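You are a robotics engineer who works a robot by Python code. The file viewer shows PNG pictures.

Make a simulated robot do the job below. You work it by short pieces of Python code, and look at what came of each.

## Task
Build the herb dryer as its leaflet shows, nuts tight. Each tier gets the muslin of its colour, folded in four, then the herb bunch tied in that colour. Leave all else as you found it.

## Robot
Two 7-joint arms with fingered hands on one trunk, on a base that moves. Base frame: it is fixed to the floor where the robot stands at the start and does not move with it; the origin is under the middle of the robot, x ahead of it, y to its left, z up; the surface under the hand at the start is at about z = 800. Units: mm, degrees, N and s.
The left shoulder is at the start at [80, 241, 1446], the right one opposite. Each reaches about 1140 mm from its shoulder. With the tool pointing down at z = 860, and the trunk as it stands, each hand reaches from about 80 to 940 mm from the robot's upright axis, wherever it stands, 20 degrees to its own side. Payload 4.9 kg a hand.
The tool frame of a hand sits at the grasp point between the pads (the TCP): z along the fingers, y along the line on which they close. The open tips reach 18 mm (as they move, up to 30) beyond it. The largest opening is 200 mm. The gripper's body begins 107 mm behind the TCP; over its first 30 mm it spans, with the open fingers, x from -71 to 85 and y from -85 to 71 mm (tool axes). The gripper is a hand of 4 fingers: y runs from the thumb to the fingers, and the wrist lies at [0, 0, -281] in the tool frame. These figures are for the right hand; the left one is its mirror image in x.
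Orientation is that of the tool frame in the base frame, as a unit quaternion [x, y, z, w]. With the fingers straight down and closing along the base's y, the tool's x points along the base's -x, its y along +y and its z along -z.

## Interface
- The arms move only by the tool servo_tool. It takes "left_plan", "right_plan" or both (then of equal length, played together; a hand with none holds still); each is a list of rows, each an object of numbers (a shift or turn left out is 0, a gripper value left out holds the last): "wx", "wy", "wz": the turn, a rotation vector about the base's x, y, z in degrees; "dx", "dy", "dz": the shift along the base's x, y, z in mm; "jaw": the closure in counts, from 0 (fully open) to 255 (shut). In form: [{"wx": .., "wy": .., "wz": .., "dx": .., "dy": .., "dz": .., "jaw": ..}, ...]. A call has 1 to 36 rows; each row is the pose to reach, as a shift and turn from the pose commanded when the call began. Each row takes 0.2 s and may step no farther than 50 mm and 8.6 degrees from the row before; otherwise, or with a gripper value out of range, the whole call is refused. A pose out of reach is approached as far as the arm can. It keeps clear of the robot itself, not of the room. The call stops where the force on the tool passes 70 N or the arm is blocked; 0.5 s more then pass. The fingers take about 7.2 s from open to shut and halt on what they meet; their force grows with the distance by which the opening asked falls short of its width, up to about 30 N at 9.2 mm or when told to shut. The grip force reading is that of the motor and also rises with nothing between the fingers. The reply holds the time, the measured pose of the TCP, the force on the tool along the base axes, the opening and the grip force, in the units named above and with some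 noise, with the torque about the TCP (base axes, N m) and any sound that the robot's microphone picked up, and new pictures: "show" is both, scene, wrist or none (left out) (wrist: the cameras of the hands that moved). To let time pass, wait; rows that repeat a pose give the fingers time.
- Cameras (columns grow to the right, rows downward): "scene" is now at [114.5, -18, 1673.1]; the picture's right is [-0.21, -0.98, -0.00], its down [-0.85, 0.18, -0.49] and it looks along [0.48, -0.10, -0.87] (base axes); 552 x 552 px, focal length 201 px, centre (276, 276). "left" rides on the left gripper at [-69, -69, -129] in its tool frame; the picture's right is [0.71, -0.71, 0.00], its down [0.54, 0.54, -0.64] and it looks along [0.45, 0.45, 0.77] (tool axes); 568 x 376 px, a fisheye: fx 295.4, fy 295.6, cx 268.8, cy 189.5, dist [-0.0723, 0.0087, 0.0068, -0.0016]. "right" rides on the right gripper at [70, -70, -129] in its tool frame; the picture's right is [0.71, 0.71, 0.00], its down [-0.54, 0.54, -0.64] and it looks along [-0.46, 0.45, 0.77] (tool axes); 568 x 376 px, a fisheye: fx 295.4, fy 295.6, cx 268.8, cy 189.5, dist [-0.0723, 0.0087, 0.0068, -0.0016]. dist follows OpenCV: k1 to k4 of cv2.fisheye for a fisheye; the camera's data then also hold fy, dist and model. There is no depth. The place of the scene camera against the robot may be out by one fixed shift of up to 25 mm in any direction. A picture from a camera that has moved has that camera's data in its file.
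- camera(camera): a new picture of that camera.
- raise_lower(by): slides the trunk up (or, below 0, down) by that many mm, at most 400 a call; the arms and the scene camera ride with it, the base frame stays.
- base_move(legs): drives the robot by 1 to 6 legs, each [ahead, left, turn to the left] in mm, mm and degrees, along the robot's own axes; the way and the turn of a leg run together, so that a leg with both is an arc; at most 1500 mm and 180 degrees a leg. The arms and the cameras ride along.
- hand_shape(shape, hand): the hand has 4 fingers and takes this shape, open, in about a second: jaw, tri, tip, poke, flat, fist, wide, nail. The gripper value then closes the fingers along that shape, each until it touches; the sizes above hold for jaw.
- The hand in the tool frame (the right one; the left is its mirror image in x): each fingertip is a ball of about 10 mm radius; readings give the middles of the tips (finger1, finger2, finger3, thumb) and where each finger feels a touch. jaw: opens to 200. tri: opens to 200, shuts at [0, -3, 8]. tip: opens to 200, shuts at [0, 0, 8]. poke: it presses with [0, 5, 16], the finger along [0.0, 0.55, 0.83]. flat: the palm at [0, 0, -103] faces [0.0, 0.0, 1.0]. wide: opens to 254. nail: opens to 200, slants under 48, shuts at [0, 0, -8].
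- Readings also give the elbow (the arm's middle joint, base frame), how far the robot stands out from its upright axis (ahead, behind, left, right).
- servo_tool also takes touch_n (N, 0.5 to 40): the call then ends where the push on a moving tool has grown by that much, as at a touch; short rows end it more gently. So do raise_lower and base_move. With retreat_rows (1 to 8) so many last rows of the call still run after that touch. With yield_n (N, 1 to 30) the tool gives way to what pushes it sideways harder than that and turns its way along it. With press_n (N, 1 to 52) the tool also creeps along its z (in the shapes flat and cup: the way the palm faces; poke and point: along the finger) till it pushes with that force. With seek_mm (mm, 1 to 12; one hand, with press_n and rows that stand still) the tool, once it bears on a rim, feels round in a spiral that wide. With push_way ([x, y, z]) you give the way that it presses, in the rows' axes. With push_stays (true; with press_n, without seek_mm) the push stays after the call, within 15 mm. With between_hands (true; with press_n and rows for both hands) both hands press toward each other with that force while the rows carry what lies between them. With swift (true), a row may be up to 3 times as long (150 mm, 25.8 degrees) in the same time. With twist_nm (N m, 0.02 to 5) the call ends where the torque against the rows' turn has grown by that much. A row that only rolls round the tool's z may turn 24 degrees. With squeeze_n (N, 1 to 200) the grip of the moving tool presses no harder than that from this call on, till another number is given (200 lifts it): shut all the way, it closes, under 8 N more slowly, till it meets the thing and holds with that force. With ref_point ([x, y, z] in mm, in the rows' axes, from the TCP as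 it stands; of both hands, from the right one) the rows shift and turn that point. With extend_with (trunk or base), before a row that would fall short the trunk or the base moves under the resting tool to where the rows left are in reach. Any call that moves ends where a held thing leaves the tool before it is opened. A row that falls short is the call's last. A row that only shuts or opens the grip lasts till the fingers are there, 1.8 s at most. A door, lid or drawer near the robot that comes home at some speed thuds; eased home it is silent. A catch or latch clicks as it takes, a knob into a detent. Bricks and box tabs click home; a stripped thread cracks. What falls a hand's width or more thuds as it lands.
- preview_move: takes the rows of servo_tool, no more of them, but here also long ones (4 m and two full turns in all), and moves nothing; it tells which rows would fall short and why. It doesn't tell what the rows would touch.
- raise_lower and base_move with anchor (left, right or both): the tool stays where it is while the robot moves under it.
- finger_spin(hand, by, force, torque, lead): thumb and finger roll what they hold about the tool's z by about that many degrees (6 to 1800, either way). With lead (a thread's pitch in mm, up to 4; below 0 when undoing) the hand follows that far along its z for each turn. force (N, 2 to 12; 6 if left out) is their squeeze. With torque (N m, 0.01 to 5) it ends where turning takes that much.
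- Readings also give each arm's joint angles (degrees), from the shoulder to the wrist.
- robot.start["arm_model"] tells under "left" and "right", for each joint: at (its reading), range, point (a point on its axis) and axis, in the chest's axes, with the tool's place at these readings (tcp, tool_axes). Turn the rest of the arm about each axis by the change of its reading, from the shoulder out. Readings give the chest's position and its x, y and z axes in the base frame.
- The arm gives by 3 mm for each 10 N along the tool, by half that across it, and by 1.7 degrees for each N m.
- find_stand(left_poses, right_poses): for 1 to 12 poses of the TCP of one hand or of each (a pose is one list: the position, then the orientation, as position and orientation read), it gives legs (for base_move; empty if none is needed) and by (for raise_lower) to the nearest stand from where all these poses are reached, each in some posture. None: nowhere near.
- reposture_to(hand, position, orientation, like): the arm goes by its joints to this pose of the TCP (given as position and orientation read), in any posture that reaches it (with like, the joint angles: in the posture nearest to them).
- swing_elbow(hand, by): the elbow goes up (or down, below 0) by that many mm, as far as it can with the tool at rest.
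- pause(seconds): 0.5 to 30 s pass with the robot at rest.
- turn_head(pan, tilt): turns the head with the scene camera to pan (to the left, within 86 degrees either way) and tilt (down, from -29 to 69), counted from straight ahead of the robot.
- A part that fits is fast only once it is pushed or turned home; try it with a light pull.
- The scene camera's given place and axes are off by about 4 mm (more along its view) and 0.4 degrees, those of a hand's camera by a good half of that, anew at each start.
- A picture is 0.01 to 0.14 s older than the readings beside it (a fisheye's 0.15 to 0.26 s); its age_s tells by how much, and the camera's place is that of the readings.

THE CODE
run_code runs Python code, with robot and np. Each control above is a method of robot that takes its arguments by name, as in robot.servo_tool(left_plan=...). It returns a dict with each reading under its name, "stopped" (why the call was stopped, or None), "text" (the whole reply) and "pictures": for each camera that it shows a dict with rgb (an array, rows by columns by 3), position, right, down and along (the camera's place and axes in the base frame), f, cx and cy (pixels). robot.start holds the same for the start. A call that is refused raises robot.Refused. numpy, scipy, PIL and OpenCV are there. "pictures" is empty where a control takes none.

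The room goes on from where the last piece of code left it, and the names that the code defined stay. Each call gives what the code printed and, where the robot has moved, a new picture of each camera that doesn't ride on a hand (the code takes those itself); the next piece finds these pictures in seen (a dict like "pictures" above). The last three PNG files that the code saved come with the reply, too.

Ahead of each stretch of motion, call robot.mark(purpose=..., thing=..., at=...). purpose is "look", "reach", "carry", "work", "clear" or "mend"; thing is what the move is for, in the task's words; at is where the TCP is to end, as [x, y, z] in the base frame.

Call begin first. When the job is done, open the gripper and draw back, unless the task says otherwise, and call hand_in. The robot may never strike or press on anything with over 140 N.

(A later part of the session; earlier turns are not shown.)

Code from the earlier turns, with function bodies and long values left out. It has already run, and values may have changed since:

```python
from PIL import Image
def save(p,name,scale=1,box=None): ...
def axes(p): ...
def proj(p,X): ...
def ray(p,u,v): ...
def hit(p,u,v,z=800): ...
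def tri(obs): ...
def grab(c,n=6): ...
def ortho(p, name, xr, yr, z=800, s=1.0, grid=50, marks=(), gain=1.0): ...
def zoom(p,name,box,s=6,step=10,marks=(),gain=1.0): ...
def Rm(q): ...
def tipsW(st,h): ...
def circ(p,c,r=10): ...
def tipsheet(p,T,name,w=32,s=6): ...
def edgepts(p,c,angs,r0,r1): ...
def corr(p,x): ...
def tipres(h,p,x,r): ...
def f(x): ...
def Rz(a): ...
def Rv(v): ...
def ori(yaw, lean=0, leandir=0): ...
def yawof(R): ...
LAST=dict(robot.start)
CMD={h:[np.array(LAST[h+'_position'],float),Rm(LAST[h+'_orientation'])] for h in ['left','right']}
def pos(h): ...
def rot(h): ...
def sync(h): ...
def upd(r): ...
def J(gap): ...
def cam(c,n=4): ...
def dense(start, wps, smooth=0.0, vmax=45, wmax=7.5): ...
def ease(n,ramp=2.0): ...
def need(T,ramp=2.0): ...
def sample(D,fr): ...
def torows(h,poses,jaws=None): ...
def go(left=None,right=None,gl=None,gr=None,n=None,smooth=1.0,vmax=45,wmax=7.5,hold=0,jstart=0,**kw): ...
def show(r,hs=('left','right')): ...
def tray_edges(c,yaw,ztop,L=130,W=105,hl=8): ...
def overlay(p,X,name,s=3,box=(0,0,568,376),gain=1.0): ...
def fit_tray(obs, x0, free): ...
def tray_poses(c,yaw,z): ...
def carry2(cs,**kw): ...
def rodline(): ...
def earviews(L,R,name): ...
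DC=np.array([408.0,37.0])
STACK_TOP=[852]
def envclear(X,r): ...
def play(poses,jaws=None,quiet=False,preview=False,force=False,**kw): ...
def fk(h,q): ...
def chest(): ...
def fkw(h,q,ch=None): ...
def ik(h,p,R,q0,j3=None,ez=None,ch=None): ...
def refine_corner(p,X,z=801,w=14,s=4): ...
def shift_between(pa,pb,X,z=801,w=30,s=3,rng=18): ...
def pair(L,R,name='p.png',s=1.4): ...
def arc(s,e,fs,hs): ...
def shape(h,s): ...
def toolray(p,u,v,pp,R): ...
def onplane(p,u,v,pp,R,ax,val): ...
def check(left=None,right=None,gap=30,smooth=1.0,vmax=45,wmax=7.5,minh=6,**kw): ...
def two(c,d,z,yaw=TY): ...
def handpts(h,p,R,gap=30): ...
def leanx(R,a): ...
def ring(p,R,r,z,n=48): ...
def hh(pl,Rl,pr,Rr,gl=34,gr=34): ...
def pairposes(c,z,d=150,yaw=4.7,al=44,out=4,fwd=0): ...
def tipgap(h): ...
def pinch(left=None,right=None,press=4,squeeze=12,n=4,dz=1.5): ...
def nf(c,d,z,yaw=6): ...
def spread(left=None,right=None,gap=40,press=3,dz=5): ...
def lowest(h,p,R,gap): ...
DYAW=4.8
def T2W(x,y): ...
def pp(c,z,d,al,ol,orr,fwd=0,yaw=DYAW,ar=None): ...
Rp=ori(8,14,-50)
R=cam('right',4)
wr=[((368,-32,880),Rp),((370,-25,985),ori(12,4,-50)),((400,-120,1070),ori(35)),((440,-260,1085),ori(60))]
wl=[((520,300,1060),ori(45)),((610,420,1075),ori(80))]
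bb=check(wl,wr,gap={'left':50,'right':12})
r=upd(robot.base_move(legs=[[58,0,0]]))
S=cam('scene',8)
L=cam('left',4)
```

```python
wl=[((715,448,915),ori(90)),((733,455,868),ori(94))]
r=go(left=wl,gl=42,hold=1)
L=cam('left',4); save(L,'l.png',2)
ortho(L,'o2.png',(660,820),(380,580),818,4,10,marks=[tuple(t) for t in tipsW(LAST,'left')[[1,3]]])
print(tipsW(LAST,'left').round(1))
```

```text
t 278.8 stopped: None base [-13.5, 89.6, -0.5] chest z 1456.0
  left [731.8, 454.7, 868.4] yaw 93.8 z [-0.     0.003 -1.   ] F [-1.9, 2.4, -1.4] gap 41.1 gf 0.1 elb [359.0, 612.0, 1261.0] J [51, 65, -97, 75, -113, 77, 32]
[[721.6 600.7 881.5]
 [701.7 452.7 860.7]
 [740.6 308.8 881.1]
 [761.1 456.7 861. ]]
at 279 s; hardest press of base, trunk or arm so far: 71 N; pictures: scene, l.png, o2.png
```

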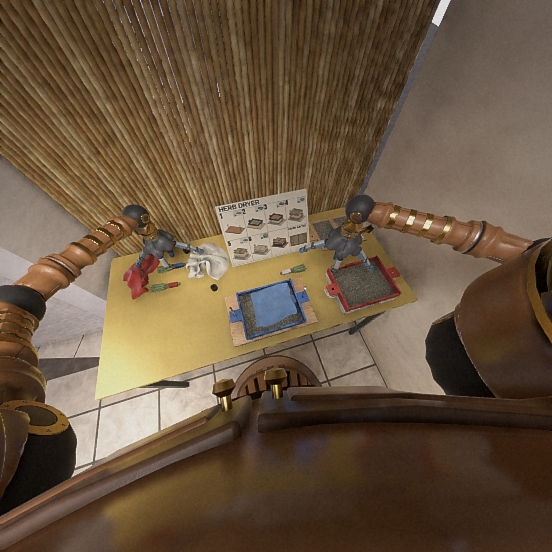

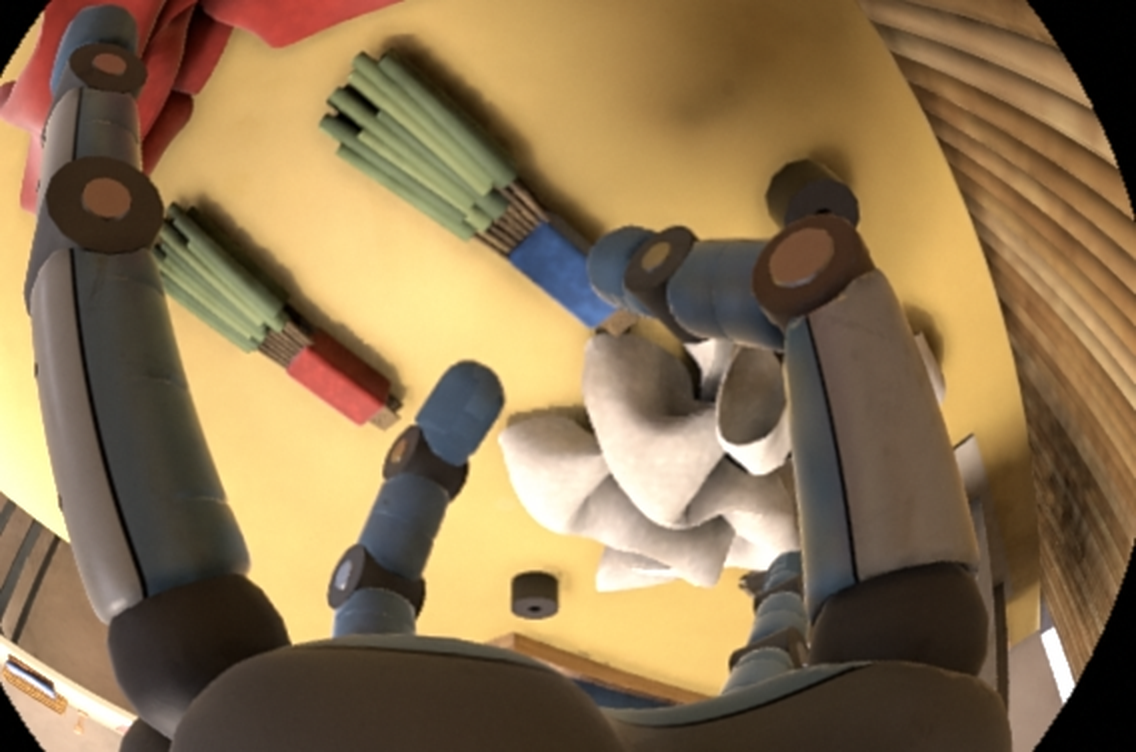

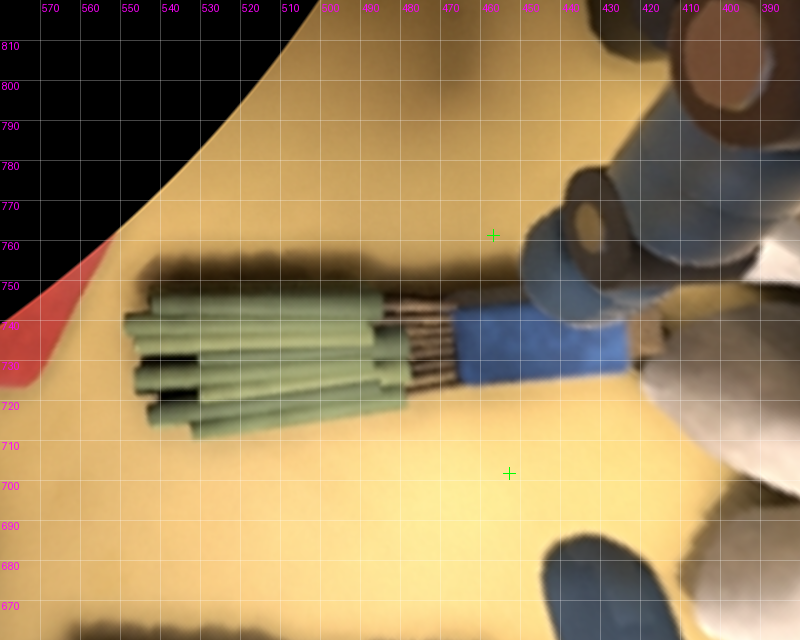

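```python
robot.mark(purpose='reach',thing='herb bunch tied in blue',at=[733,457,820])
r=go(left=[((734,457,840),ori(94.5)),((734,457,819.8),ori(94.5))],vmax=20,hold=1,smooth=0.5)
r=go(left=[(CMD['left'][0],None)],gl=11,n=3,hold=2,squeeze_n=6)
print(tipgap('left'),tipsW(LAST,'left').round(1))
L=cam('left',3); save(L,'l.png',2)
```

```text
t 280.5 stopped: None base [-13.5, 89.6, -0.5] chest z 1456.0
  left [733.5, 456.7, 820.5] yaw 94.3 z [-0.002  0.004 -1.   ] F [-1.0, 1.2, -1.7] gap 41.1 gf 0.0 elb [363.0, 594.0, 1241.0] J [49, 62, -98, 69, -114, 73, 30]
t 282.4 stopped: None base [-13.5, 89.6, -0.5] chest z 1456.0
  left [733.5, 456.8, 820.7] yaw 94.3 z [-0.001  0.001 -1.   ] F [-1.1, 1.0, -1.3] gap 20.4 gf 5.9 elb [363.0, 594.0, 1241.0] J [49, 62, -98, 69, -114, 73, 30]
   > left_touch: [-, [-1.3, 14.1, 7.9], -, [-0.8, -12.0, 8.6]]
40.4 [[724.9 574.8 814.8]
 [711.8 454.5 811.7]
 [742.  337.6 815.8]
 [752.  458.2 812.9]]
at 282 s; hardest press of base, trunk or arm so far: 71 N; pictures: scene, l.png
```

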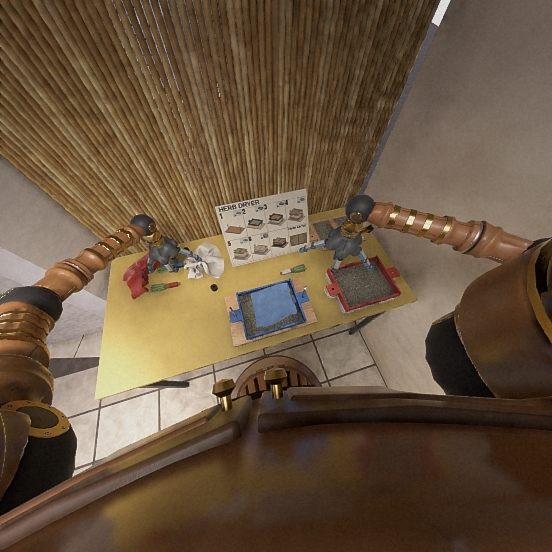

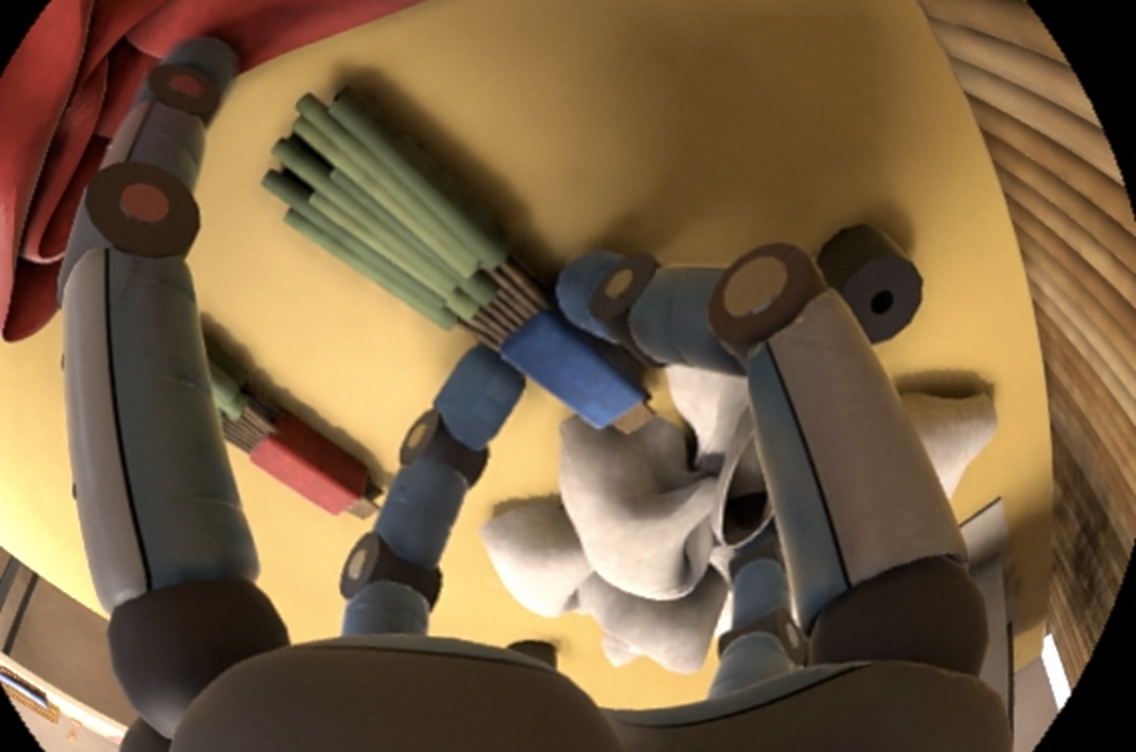

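```python
robot.mark(purpose='carry',thing='herb bunch tied in blue',at=[*T2W(0,-45),850])
c=T2W(-2,-46)
wl=[((730,455,900),ori(92)),((640,380,985),ori(82)),((470,120,1000),ori(66)),((*T2W(0,-36),950),ori(60)),((*c,890),ori(59))]
bb=check(wl+[((*c,849),ori(59))],None,gap={'left':14,'right':30})
assert min(v[0] for v in bb.values())>=4
r=go(left=wl,quiet=True)
print(tipgap('left'),LAST['left_finger_force'])
r=go(left=[((*c,848.5),None)],vmax=20,touch_n=6,hold=1)
L=cam('left',3); save(L,'l.png',2)
```

```text
clearance {'hands': (123, 40), 'Lrodr': (37, 40), 'Ltier': (-1, 40), 'Lboard': (15, 40), 'Lwall': (38, 0)}
Traceback (most recent call last):
  File "code112", line 6, in <module>
    assert min(v[0] for v in bb.values())>=4
           ^^^^^^^^^^^^^^^^^^^^^^^^^^^^^^^^^
AssertionError
at 282 s; hardest press of base, trunk or arm so far: 71 N; pictures: none, as the robot has not moved
```

```python
for yw in (25,35,45,55,65):
  best=None
  for x in range(-45,20,5):
    for y in range(-70,-10,5):
      p=np.array([*T2W(x,y),849.]); R_=ori(yw)
      m=min(min(envclear(*handpts('left',p,R_,g))[k] for k in('tier','rodl','rodr')) for g in(14,36))
      d=Rz(yw-DYAW)[:2,0]; mid=np.array([x,y])+24*d; off=np.linalg.norm(mid-[12,-18])
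      sc=min(m,10)-0.15*off
      if best is None or sc>best[0]: best=(round(sc,1),x,y,round(m,1),round(off))
  print(yw,best)
```

```text
25 (np.float64(4.6), -30, -25, np.float64(7.5), 20)
35 (np.float64(5.3), -40, -30, np.float64(11.2), 31)
45 (np.float64(4.9), -40, -30, np.float64(12.2), 34)
55 (np.float64(5.6), -10, -65, np.float64(12.7), 29)
65 (np.float64(7.6), 0, -55, np.float64(13.9), 16)
at 282 s; hardest press of base, trunk or arm so far: 71 N; pictures: none, as the robot has not moved
```

```python
c=T2W(0,-55)
wl=[((730,455,900),ori(92)),((640,380,985),ori(82)),((470,120,1005),ori(68)),((*T2W(0,-45),965),ori(65)),((*c,890),ori(65))]
bb=check(wl+[((*c,849),ori(65))],None,gap={'left':14,'right':30})
assert min(v[0] for v in bb.values())>=4
r=go(left=wl,quiet=True)
print(tipgap('left'),LAST['left_finger_force'])
r=go(left=[((*c,848.5),None)],vmax=20,touch_n=6,hold=1)
L=cam('left',3); save(L,'l.png',2)
```

```text
clearance {'hands': (117, 40), 'Lrodr': (30, 39), 'Ltier': (14, 40), 'Lboard': (15, 40), 'Lwall': (38, 0)}
41.6 5.9
t 289.1 stopped: None base [-13.5, 89.6, -0.5] chest z 1455.5
  left [412.2, -17.4, 848.8] yaw 64.9 z [-0.001  0.002 -1.   ] F [-1.4, 2.0, 0.2] gap 20.4 gf 6.1 elb [421.0, 395.0, 1182.0] J [18, 54, -107, 107, -130, 87, 71]
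   > left_touch: [-, [-0.9, 13.6, 8.0], -, [-0.8, -12.5, 7.9]]
at 289 s; hardest press of base, trunk or arm so far: 71 N; pictures: scene, l.png
```

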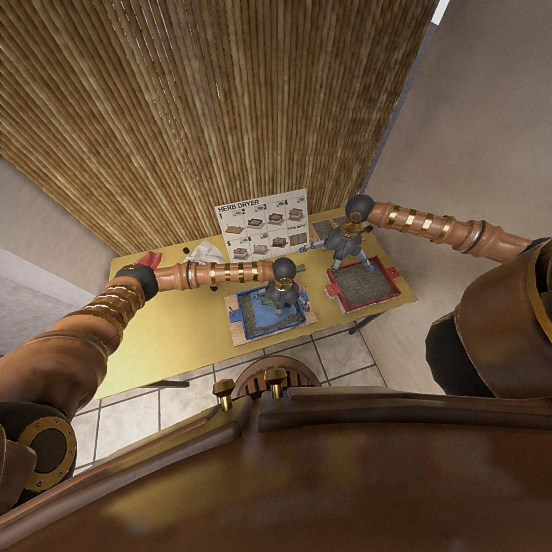

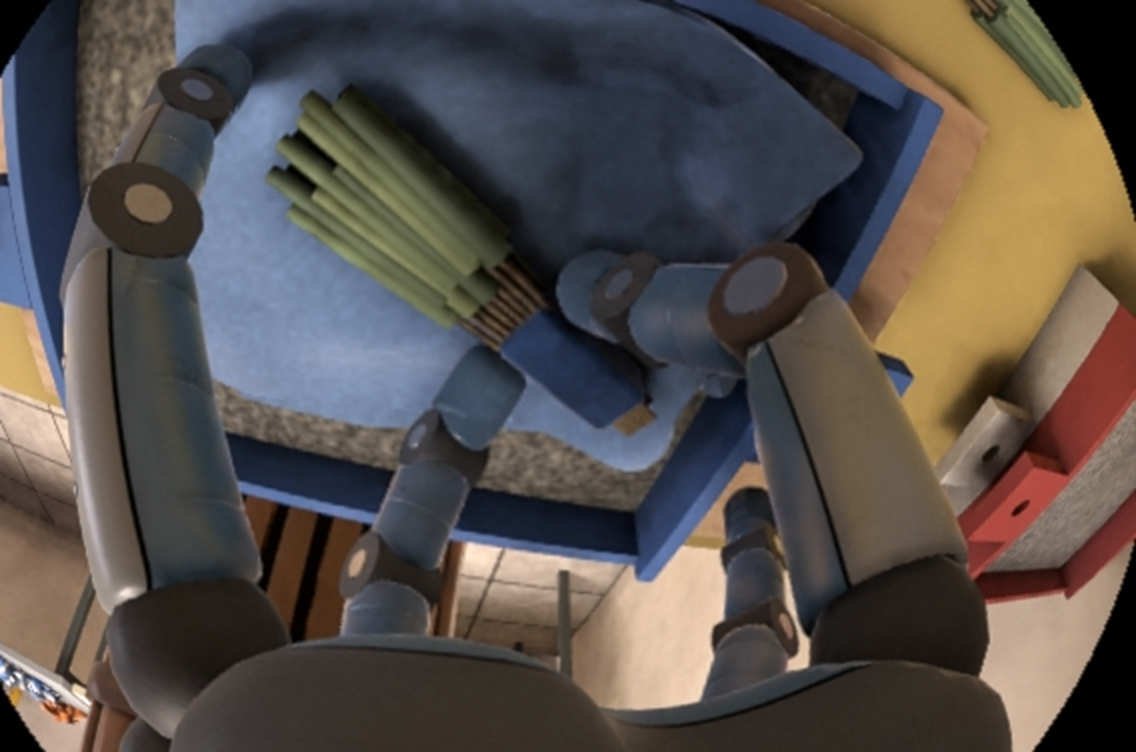

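```python
robot.mark(purpose='clear',thing='herb bunch tied in blue',at=[412,-17,980])
r=go(left=[(CMD['left'][0],None)],gl=36,n=3,hold=0,quiet=True)
robot.mark(purpose='reach',thing='red tier',at=[434,-402,925])
a,b=tray_poses((434,-402.5),4.75,925)
wl=[((412,-17,900),ori(65)),((408,-20,995),ori(58)),((370,-160,1010),ori(0)),((335,-330,985),ori(-60)),(a[0]+[0,10,25],ori(-83)),a]
wr=[((560,-330,985),ori(80)),((545,-385,960),ori(93)),b]
bb=check(wl,wr,gap=32)
go(left=wl,right=wr,preview=True)
```

```text
clearance {'hands': (5, 27), 'Lrodr': (29, 0), 'Ltier': (20, 0), 'Lboard': (14, 0)}
Traceback (most recent call last):
  File "code115", line 8, in <module>
    bb=check(wl,wr,gap=32)
  File "code43", line 15, in check
    if best['hands'][0]<minh: raise RuntimeError('hands too close')
                              ^^^^^^^^^^^^^^^^^^^^^^^^^^^^^^^^^^^^^
RuntimeError: hands too close
at 290 s; hardest press of base, trunk or arm so far: 71 N; pictures: scene
```

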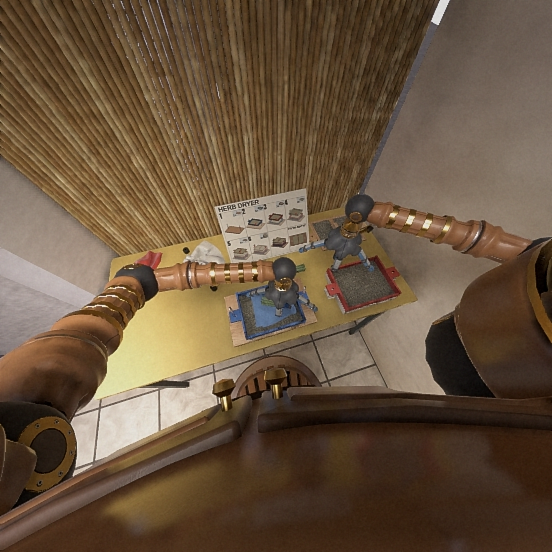

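```python
wl=[((412,-17,900),ori(65)),((408,-20,995),ori(56)),((385,-75,1010),ori(-10)),((345,-200,1000),ori(-68)),(a[0]+[0,25,35],ori(-83)),a]
wr=[((560,-345,985),ori(78)),((560,-385,975),ori(92)),(b[0]+[8,0,30],None),b]
bb=check(wl,wr,gap=32)
r=go(left=wl,right=wr,gl=30,gr=30,jstart=4,hold=1)
L=cam('left',4); R=cam('right',4); pair(L,R,'p.png',1.6)
S=cam('scene',6); ortho(S,'o1.png',(280,540),(-140,220),826,3,20,gain=1.2)
```

```text
clearance {'hands': (56, 40), 'Lrodr': (29, 0), 'Ltier': (20, 0), 'Lboard': (14, 0)}
t 297.2 stopped: None base [-13.5, 89.6, -0.5] chest z 1455.7
  left [332.7, -410.8, 925.2] yaw -85.4 z [-0.002  0.004 -1.   ] F [0.1, 2.2, -0.3] gap 28.9 gf 0.0 elb [339.0, -7.0, 1322.0] J [-46, 73, -95, 49, -100, 75, -78]
  right [534.0, -393.1, 925.7] yaw 94.6 z [ 0.001  0.004 -1.   ] F [1.3, 0.9, -1.3] gap 28.5 gf 0.1 elb [178.0, -572.0, 1334.0] J [80, 76, -112, 108, 69, -74, -152]
at 297 s; hardest press of base, trunk or arm so far: 71 N; pictures: scene, p.png, o1.png
```

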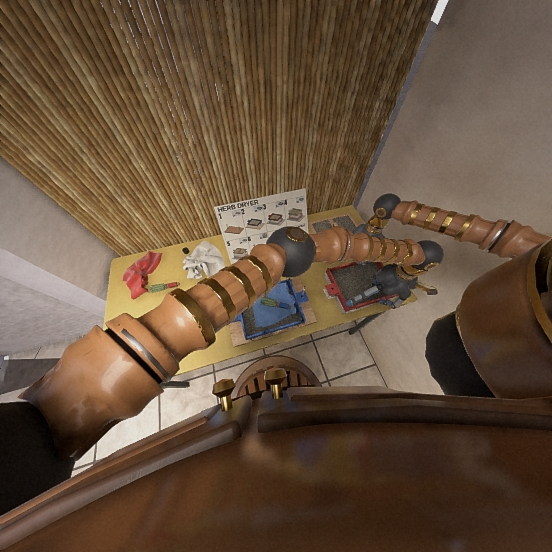

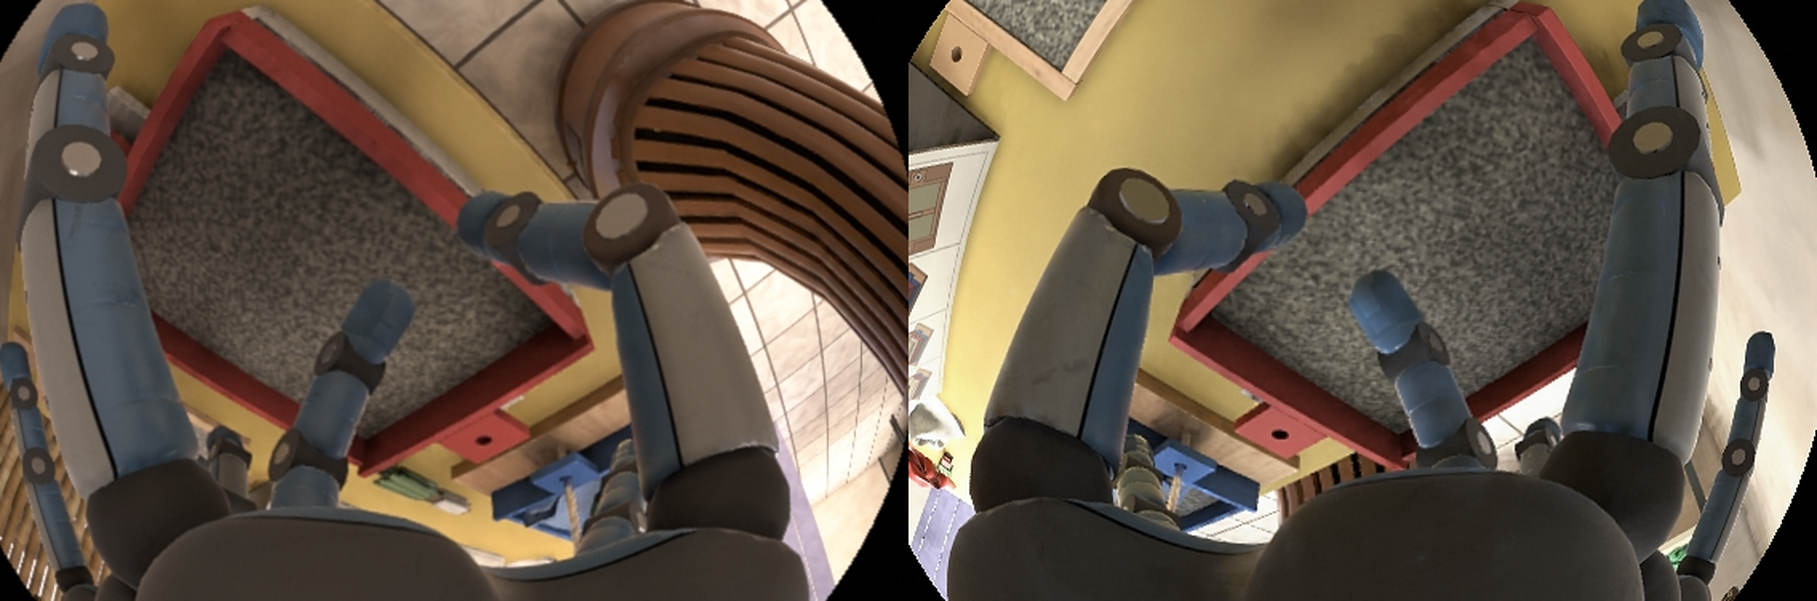

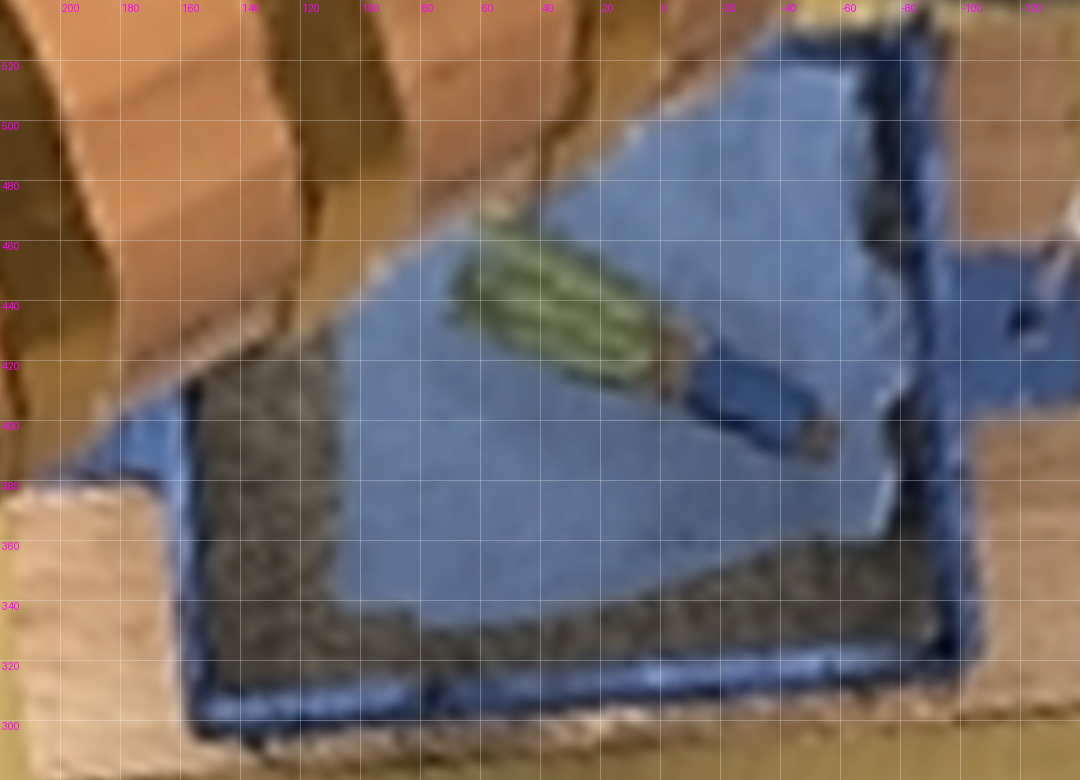

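```python
L=cam('left',8); R=cam('right',8)
def pts_tray(c,yaw,zt):
    return {k:Rz(yaw)@np.array(v,float)+[c[0],c[1],zt] for k,v in dict(nr=[-105,-128.2,0],nl=[-105,128.2,0],fr=[105,-128.2,0],fl=[105,128.2,0],hl=[0,151.5,-0.5],hr=[0,-151.5,-0.5]).items()}
P=pts_tray((434,-402.5),4.75,872)
def crops(p,keys,P,half=16,s=10,gain=1.3):
    out=[]
    for k in keys:
        u,v=proj(p,P[k]); u0,v0=int(round(u))-half,int(round(v))-half
        u0=min(max(u0,0),568-2*half); v0=min(max(v0,0),376-2*half)
        out.append(np.array(zoom(p,None,(u0,v0,u0+2*half,v0+2*half),s,5,marks=[P[k]],gain=gain)))
        print(k,round(u,1),round(v,1))
    return np.hstack(out)
A=crops(L,['nr','nl','fl','hl'],P); B=crops(R,['fr','fl','nl','hl'],P)
Image.fromarray(np.vstack([A,B])).save('c.png')
```

```text
nr 130.1 12.1
nl 371.5 218.6
fl 226.2 300.0
hl 301.6 275.9
fr 400.2 5.2
fl 162.3 214.1
nl 308.9 296.7
hl 232.7 272.3
at 297 s; hardest press of base, trunk or arm so far: 71 N; pictures: c.png
```

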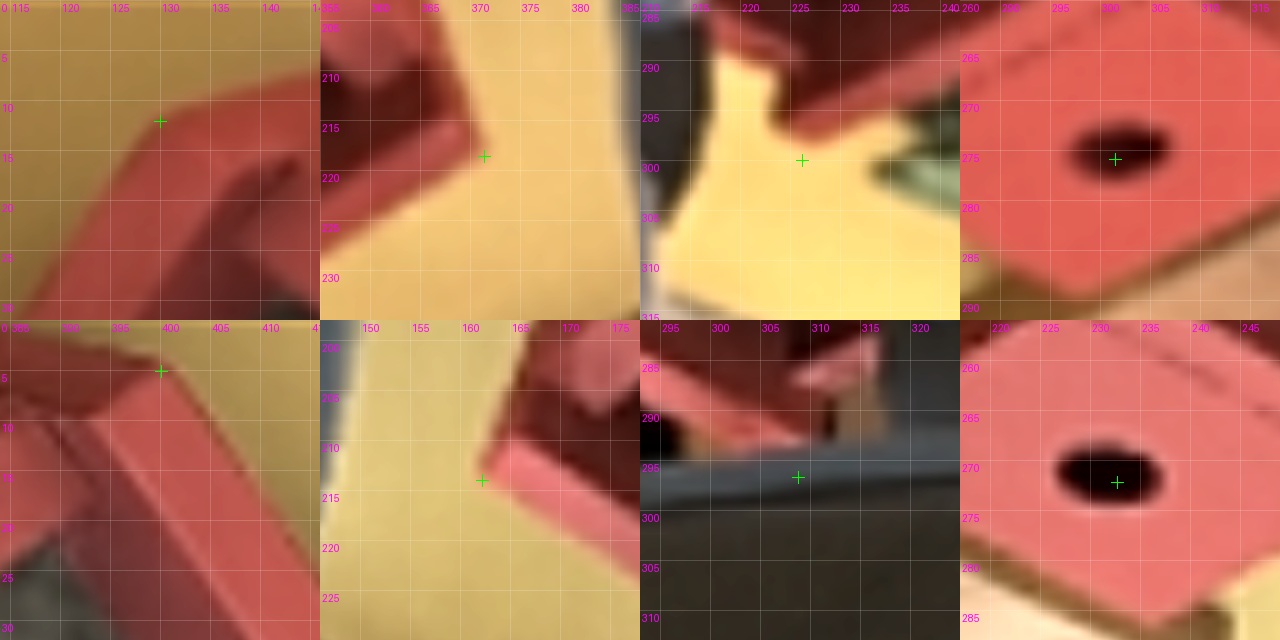

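```python
obs=[(L,'nr',(129.0,10.8)),(L,'nl',(371.7,218.4)),(L,'fl',(227,298.5)),(L,'hl',(302.1,275.1)),(R,'fr',(400.8,4.5)),(R,'fl',(161.8,213.6)),(R,'hl',(231.8,271.4))]
x,H=fit_tray(obs,[434,-402.5,872,4.75,128.2,105,8.8,151.5,0,0],[0,1,2,3])
print(H)
RC=x[:2].copy(); RY=x[3]
a,b=tray_poses(RC,RY,865)
for h,q in (('left',a),('right',b)): print(h,q[0].round(1))
carry2([(RC,RY,865),(RC,RY,1020),(np.array(DC),4.7,1020),(np.array(DC),4.7,881)],preview=True,smooth=0.2)
```

```text
[ 433.98 -402.99  871.6     4.78  128.2   105.      8.8   151.5     0.
    0.  ] res [ 0.8  0.8 -0.5 -0.4 -1.   1.1 -0.7  0.4 -0.4  0.3  0.9  0.   1.3  0.5]
{'hl': array([ 421.4, -252. ,  871.1]), 'hr': array([ 446.6, -554. ,  871.1])}
left [ 333.4 -411.4  865. ]
right [ 534.5 -394.6  865. ]
every row is in reach
at 297 s; hardest press of base, trunk or arm so far: 71 N; pictures: scene
```

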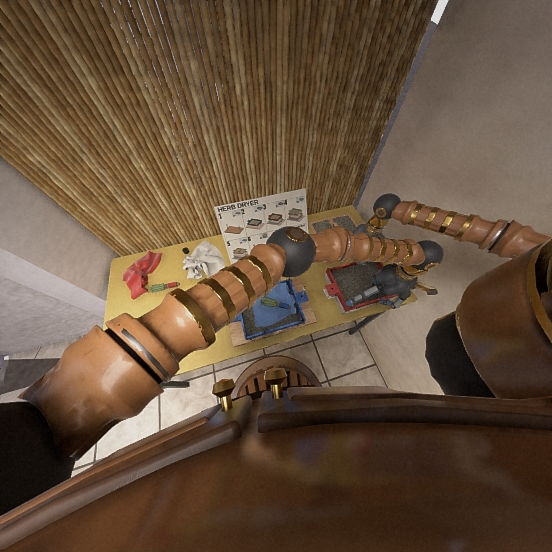

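```python
robot.mark(purpose='reach',thing='red tier',at=[434,-403,864.6])
r=carry2([(RC,RY,890),(RC,RY,864.6)],vmax=25,smooth=0.4,hold=1)
r=go(left=[(CMD['left'][0],None)],right=[(CMD['right'][0],None)],gl=0,gr=0,n=3,hold=2,squeeze_n=18)
print(tipsW(LAST,'left').round(1),tipsW(LAST,'right').round(1))
L0=cam('left',4); R0=cam('right',4); pair(L0,R0,'p.png',1.6)
```

```text
t 298.7 stopped: None base [-13.5, 89.6, -0.5] chest z 1455.5
  left [333.2, -411.1, 865.3] yaw -85.2 z [-0.002  0.004 -1.   ] F [-0.4, 1.8, -0.5] gap 28.9 gf 0.2 elb [306.0, -19.0, 1293.0] J [-50, 69, -96, 40, -100, 71, -83]
  right [533.5, -393.7, 865.0] yaw 94.6 z [ 0.001  0.004 -1.   ] F [2.3, -0.4, -1.2] gap 28.5 gf 0.0 elb [184.0, -561.0, 1303.0] J [79, 72, -116, 103, 66, -70, -153]
t 300.9 stopped: None base [-13.5, 89.6, -0.5] chest z 1455.5
  left [332.9, -411.2, 865.0] yaw -85.4 z [-0.002  0.004 -1.   ] F [-1.8, 1.2, -0.6] gap 3.0 gf 18.6 elb [306.0, -19.0, 1293.0] J [-50, 69, -96, 40, -100, 70, -83]
  right [534.4, -393.2, 864.8] yaw 94.7 z [ 0.001  0.004 -1.   ] F [3.5, -0.2, -1.5] gap 2.4 gf 17.7 elb [184.0, -560.0, 1303.0] J [79, 72, -116, 103, 66, -70, -153]
   > left_touch: [[-129.7, -0.6, -8.3], [0.0, 3.2, 8.7], [129.7, 0.3, -7.2], [0.3, -4.4, 8.1]]
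   > right_touch: [[130.0, -0.2, -8.1], [0.1, 4.7, 8.1], [-130.2, -0.3, -7.0], [0.4, -3.5, 7.5]]
[[ 344.1 -550.5  872.4]
 [ 343.4 -410.6  857.3]
 [ 321.8 -271.5  873.8]
 [ 321.7 -412.1  857.1]] [[ 545.5 -532.   872.3]
 [ 523.5 -394.3  857.4]
 [ 522.7 -254.8  872.6]
 [ 544.1 -392.1  857.4]]
at 301 s; hardest press of base, trunk or arm so far: 71 N; pictures: scene, p.png
```

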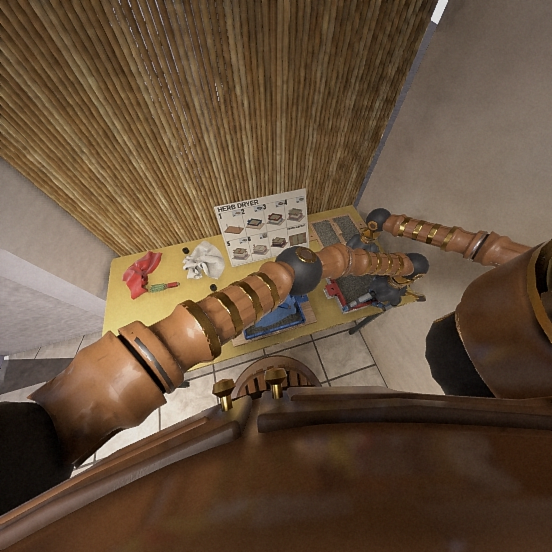

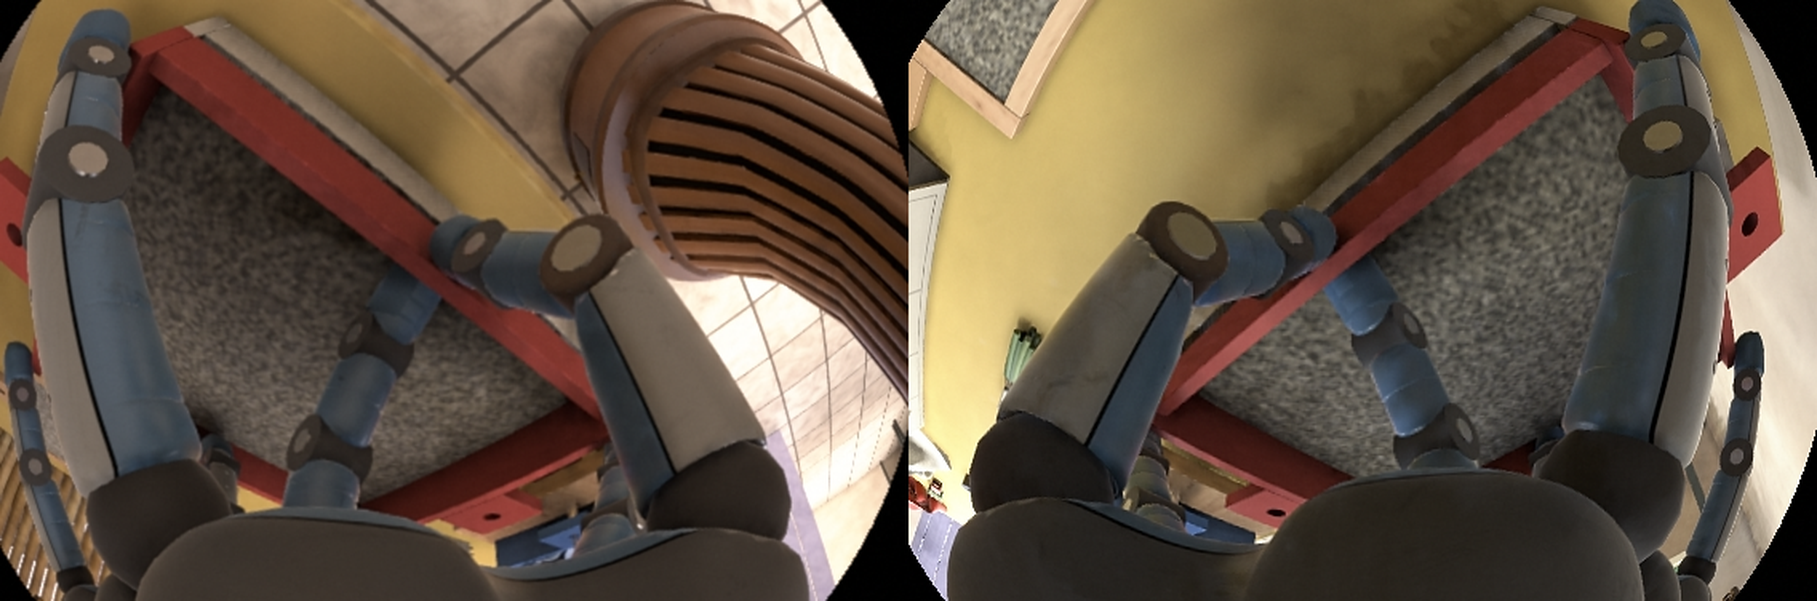

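```python
robot.mark(purpose='carry',thing='red tier',at=[408.6,37.2,881])
E=np.array([408.6,37.2]); EY=4.7
r=carry2([(RC,RY,905),(RC+[0,5],RY,1002),((420,-200),RY,1012),(E+[0,-5],EY,1006),(E,EY,963)],smooth=0.7,hold=2)
L=cam('left',4); R=cam('right',4); pair(L,R,'p.png',1.6)
earviews(L,R,'e.png')
```

```text
t 305.5 stopped: None base [-13.5, 89.6, -0.5] chest z 1456.2
  left [307.6, 29.0, 964.0] yaw -85.4 z [-0.004  0.001 -1.   ] F [0.2, 1.2, -0.2] gap 3.1 gf 17.8 elb [501.0, 382.1, 1338.0] J [12, 77, -116, 131, -117, 80, -51]
  right [508.5, 46.5, 963.8] yaw 94.6 z [ 0.001  0.004 -1.   ] F [0.4, -0.3, -2.3] gap 1.9 gf 17.4 elb [426.0, -360.0, 1279.0] J [35, 68, -104, 117, 64, -88, -100]
   > left_touch: [[-130.1, 0.1, -7.9], [0.0, 2.9, 8.8], [129.9, 0.5, -6.1], [0.2, -5.2, 7.3]]
   > right_touch: [[131.1, 0.3, -7.7], [0.2, 4.0, 7.6], [-129.9, 0.2, -6.1], [-0.1, -4.0, 7.6]]
at 305 s; hardest press of base, trunk or arm so far: 71 N; pictures: scene, p.png, e.png
```

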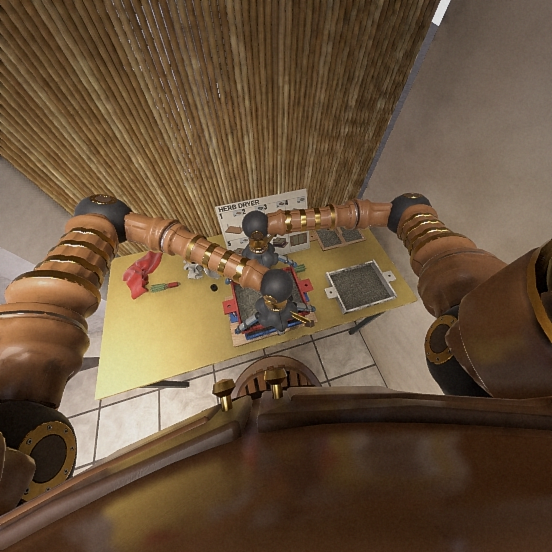

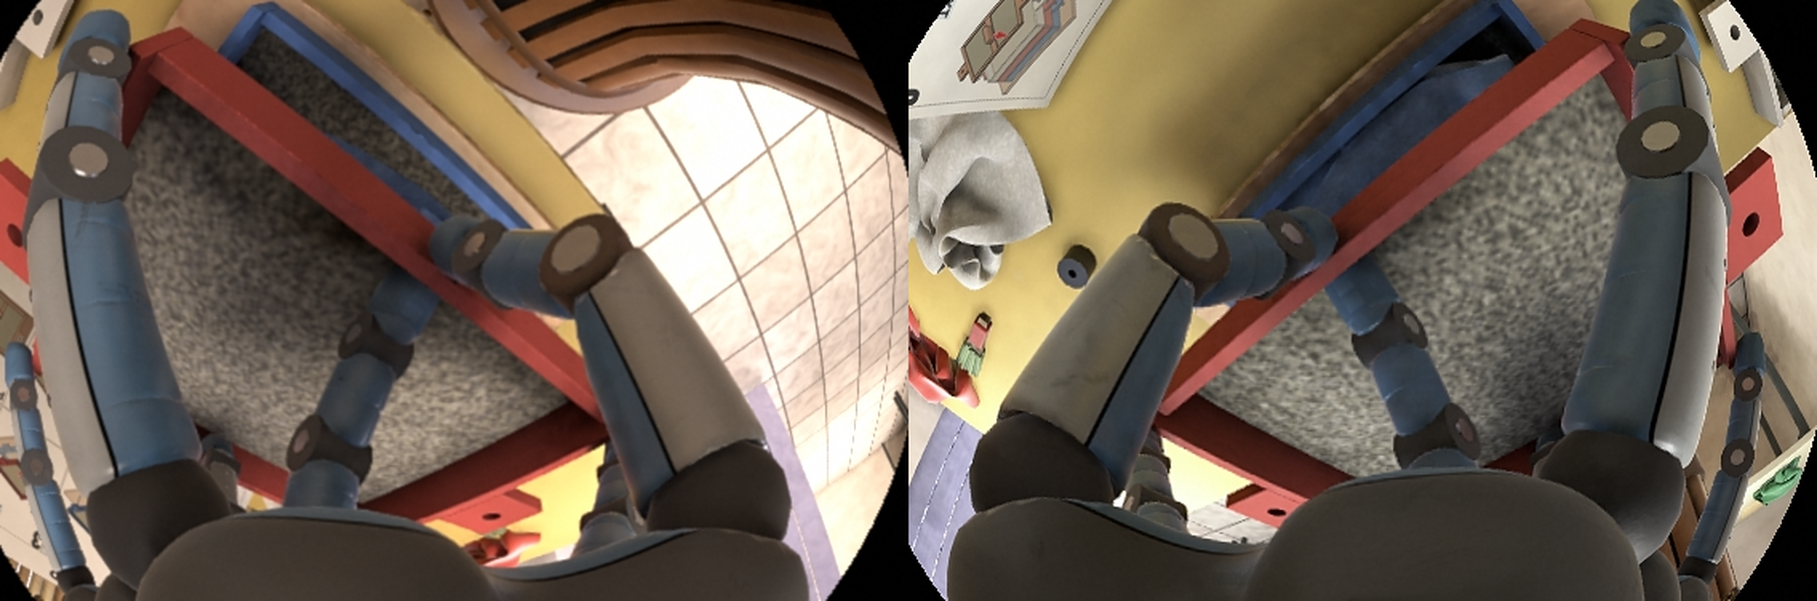

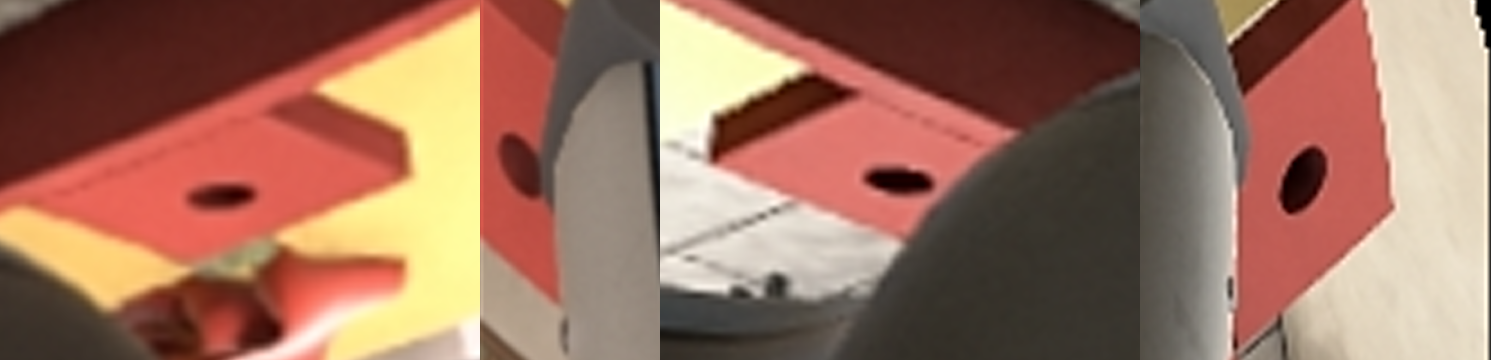

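```python
r=carry2([(E,EY,930)],vmax=6,touch_n=7,hold=1)
L=cam('left',3); R=cam('right',3); earviews(L,R,'e.png')
```

```text
t 307.3 stopped: None base [-13.5, 89.6, -0.5] chest z 1456.2
  left [307.1, 28.9, 930.2] yaw -85.4 z [-0.004  0.001 -1.   ] F [1.6, 1.6, -2.1] gap 3.1 gf 17.6 elb [497.0, 379.0, 1321.0] J [12, 75, -120, 128, -121, 78, -51]
  right [508.3, 46.2, 930.5] yaw 94.6 z [ 0.001  0.004 -1.   ] F [-1.5, -0.6, -1.1] gap 1.9 gf 18.0 elb [420.0, -358.0, 1264.0] J [35, 66, -107, 114, 61, -86, -101]
   > left_touch: [[-129.6, 0.3, -9.5], [0.0, 2.8, 8.1], [129.7, 0.0, -7.1], [0.6, -4.5, 8.1]]
   > right_touch: [[129.7, 0.1, -7.6], [0.0, 4.5, 7.7], [-130.2, -0.1, -5.9], [0.3, -3.4, 7.8]]
at 307 s; hardest press of base, trunk or arm so far: 71 N; pictures: scene, e.png
```

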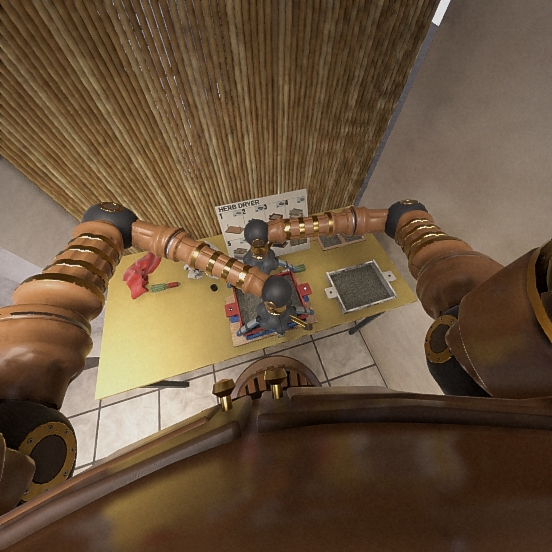

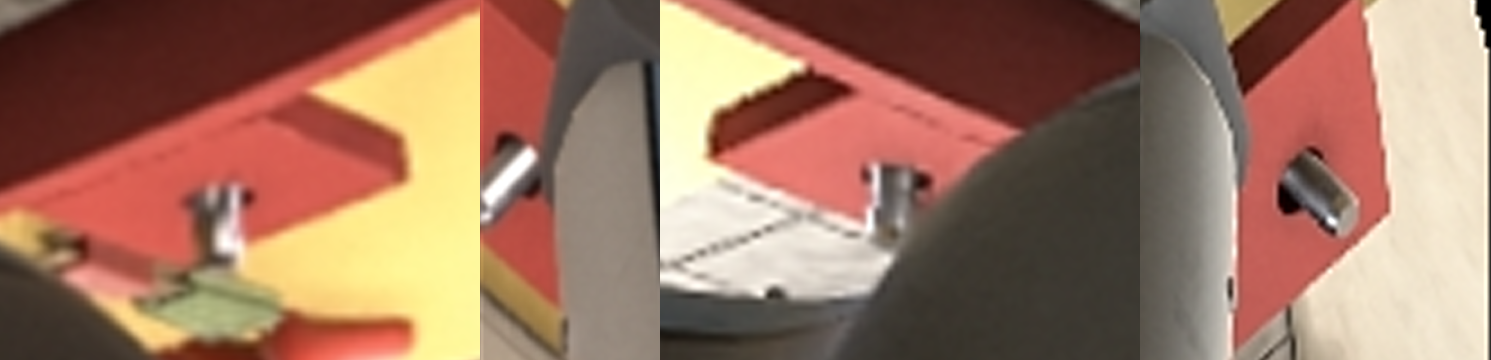

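```python
r=carry2([(E,EY,892),(np.array(DC)+[0.3,0],4.8,877)],vmax=6,touch_n=7,hold=1,smooth=0.3)
L=cam('left',3); R=cam('right',3); pair(L,R,'p.png',1.6)
```

```text
t 310.3 stopped: stopped in row 11 (left hand): the force on the tool changed by as much as was asked; the commanded pose now lies on the row's line, as far along as the tool got base [-13.5, 89.6, -0.5] chest z 1455.8
  left [307.2, 28.9, 882.1] yaw -85.4 z [-0.003  0.003 -1.   ] F [-1.3, 1.1, -0.8] gap 3.3 gf 17.8 elb [488.0, 377.0, 1295.0] J [12, 72, -124, 124, -125, 75, -52]
  right [508.5, 46.2, 882.7] yaw 94.6 z [ 0.001  0.004 -1.   ] F [0.6, 0.5, -1.3] gap 2.8 gf 17.7 elb [411.0, -352.0, 1242.0] J [35, 63, -110, 110, 57, -82, -103]
   > left_touch: [[-130.2, -0.5, -7.9], [-0.3, 2.9, 8.0], [129.8, -0.2, -8.8], [-0.3, -5.1, 7.3]]
   > right_touch: [[130.5, 0.3, -8.1], [-0.4, 5.2, 8.1], [-130.2, -0.2, -5.9], [0.3, -2.5, 7.4]]
   > stopped in row 11 (left hand): the force on the tool changed by as much as was asked; the commanded pose now lies on the row's line, as far along as the tool got
at 310 s; hardest press of base, trunk or arm so far: 71 N; pictures: scene, p.png
```

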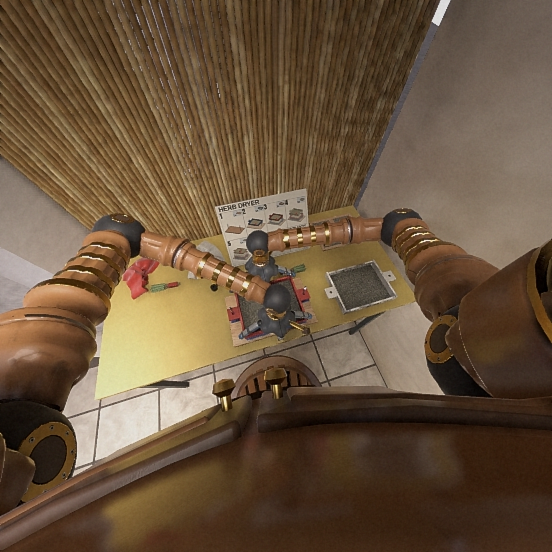

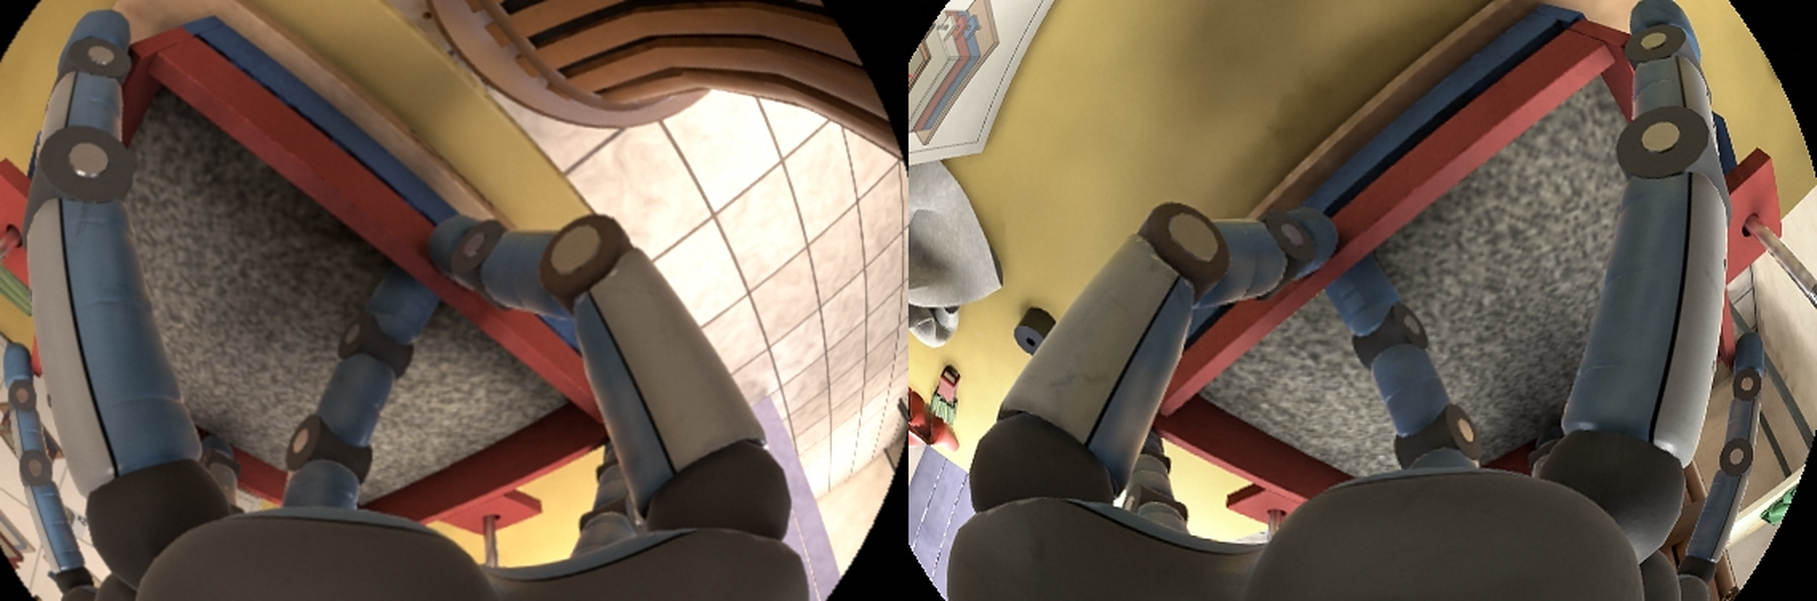

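```python
STACK_TOP[0]=888
robot.mark(purpose='clear',thing='red tier',at=[408,37,1000])
r=go(left=[(CMD['left'][0],None)],right=[(CMD['right'][0],None)],gl=30,gr=30,n=3,quiet=True)
robot.mark(purpose='reach',thing='red muslin',at=[560,640,950])
a,b=tray_poses(E,EY,925)
wl=[a,((312,45,985),ori(-80)),((420,180,1000),ori(-30)),((600,300,950),ori(20))]
wr=[b,((515,30,985),ori(92)),((545,-40,1000),ori(85)),((570,-100,1000),ori(70))]
bb=check(wl,wr,gap=30)
r=go(left=wl,right=wr,gl=35,gr=35,jstart=3,quiet=True)
r=upd(robot.base_move(legs=[[-90,308,0]])); show(r); sync('left'); sync('right')
S=cam('scene',6); ortho(S,'o1.png',(230,900),(150,780),800,1.6,50)
L=cam('left',4); save(L,'l.png',2)
ortho(L,'o2.png',(540,900),(460,780),810,3,20)
```

```text
clearance {'hands': (-20, 16), 'Lrodl': (31, 20), 'Ltier': (7, 0), 'Rtier': (7, 0)}
Traceback (most recent call last):
  File "code123", line 9, in <module>
    bb=check(wl,wr,gap=30)
  File "code43", line 15, in check
    if best['hands'][0]<minh: raise RuntimeError('hands too close')
                              ^^^^^^^^^^^^^^^^^^^^^^^^^^^^^^^^^^^^^
RuntimeError: hands too close
at 312 s; hardest press of base, trunk or arm so far: 71 N; pictures: scene
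```

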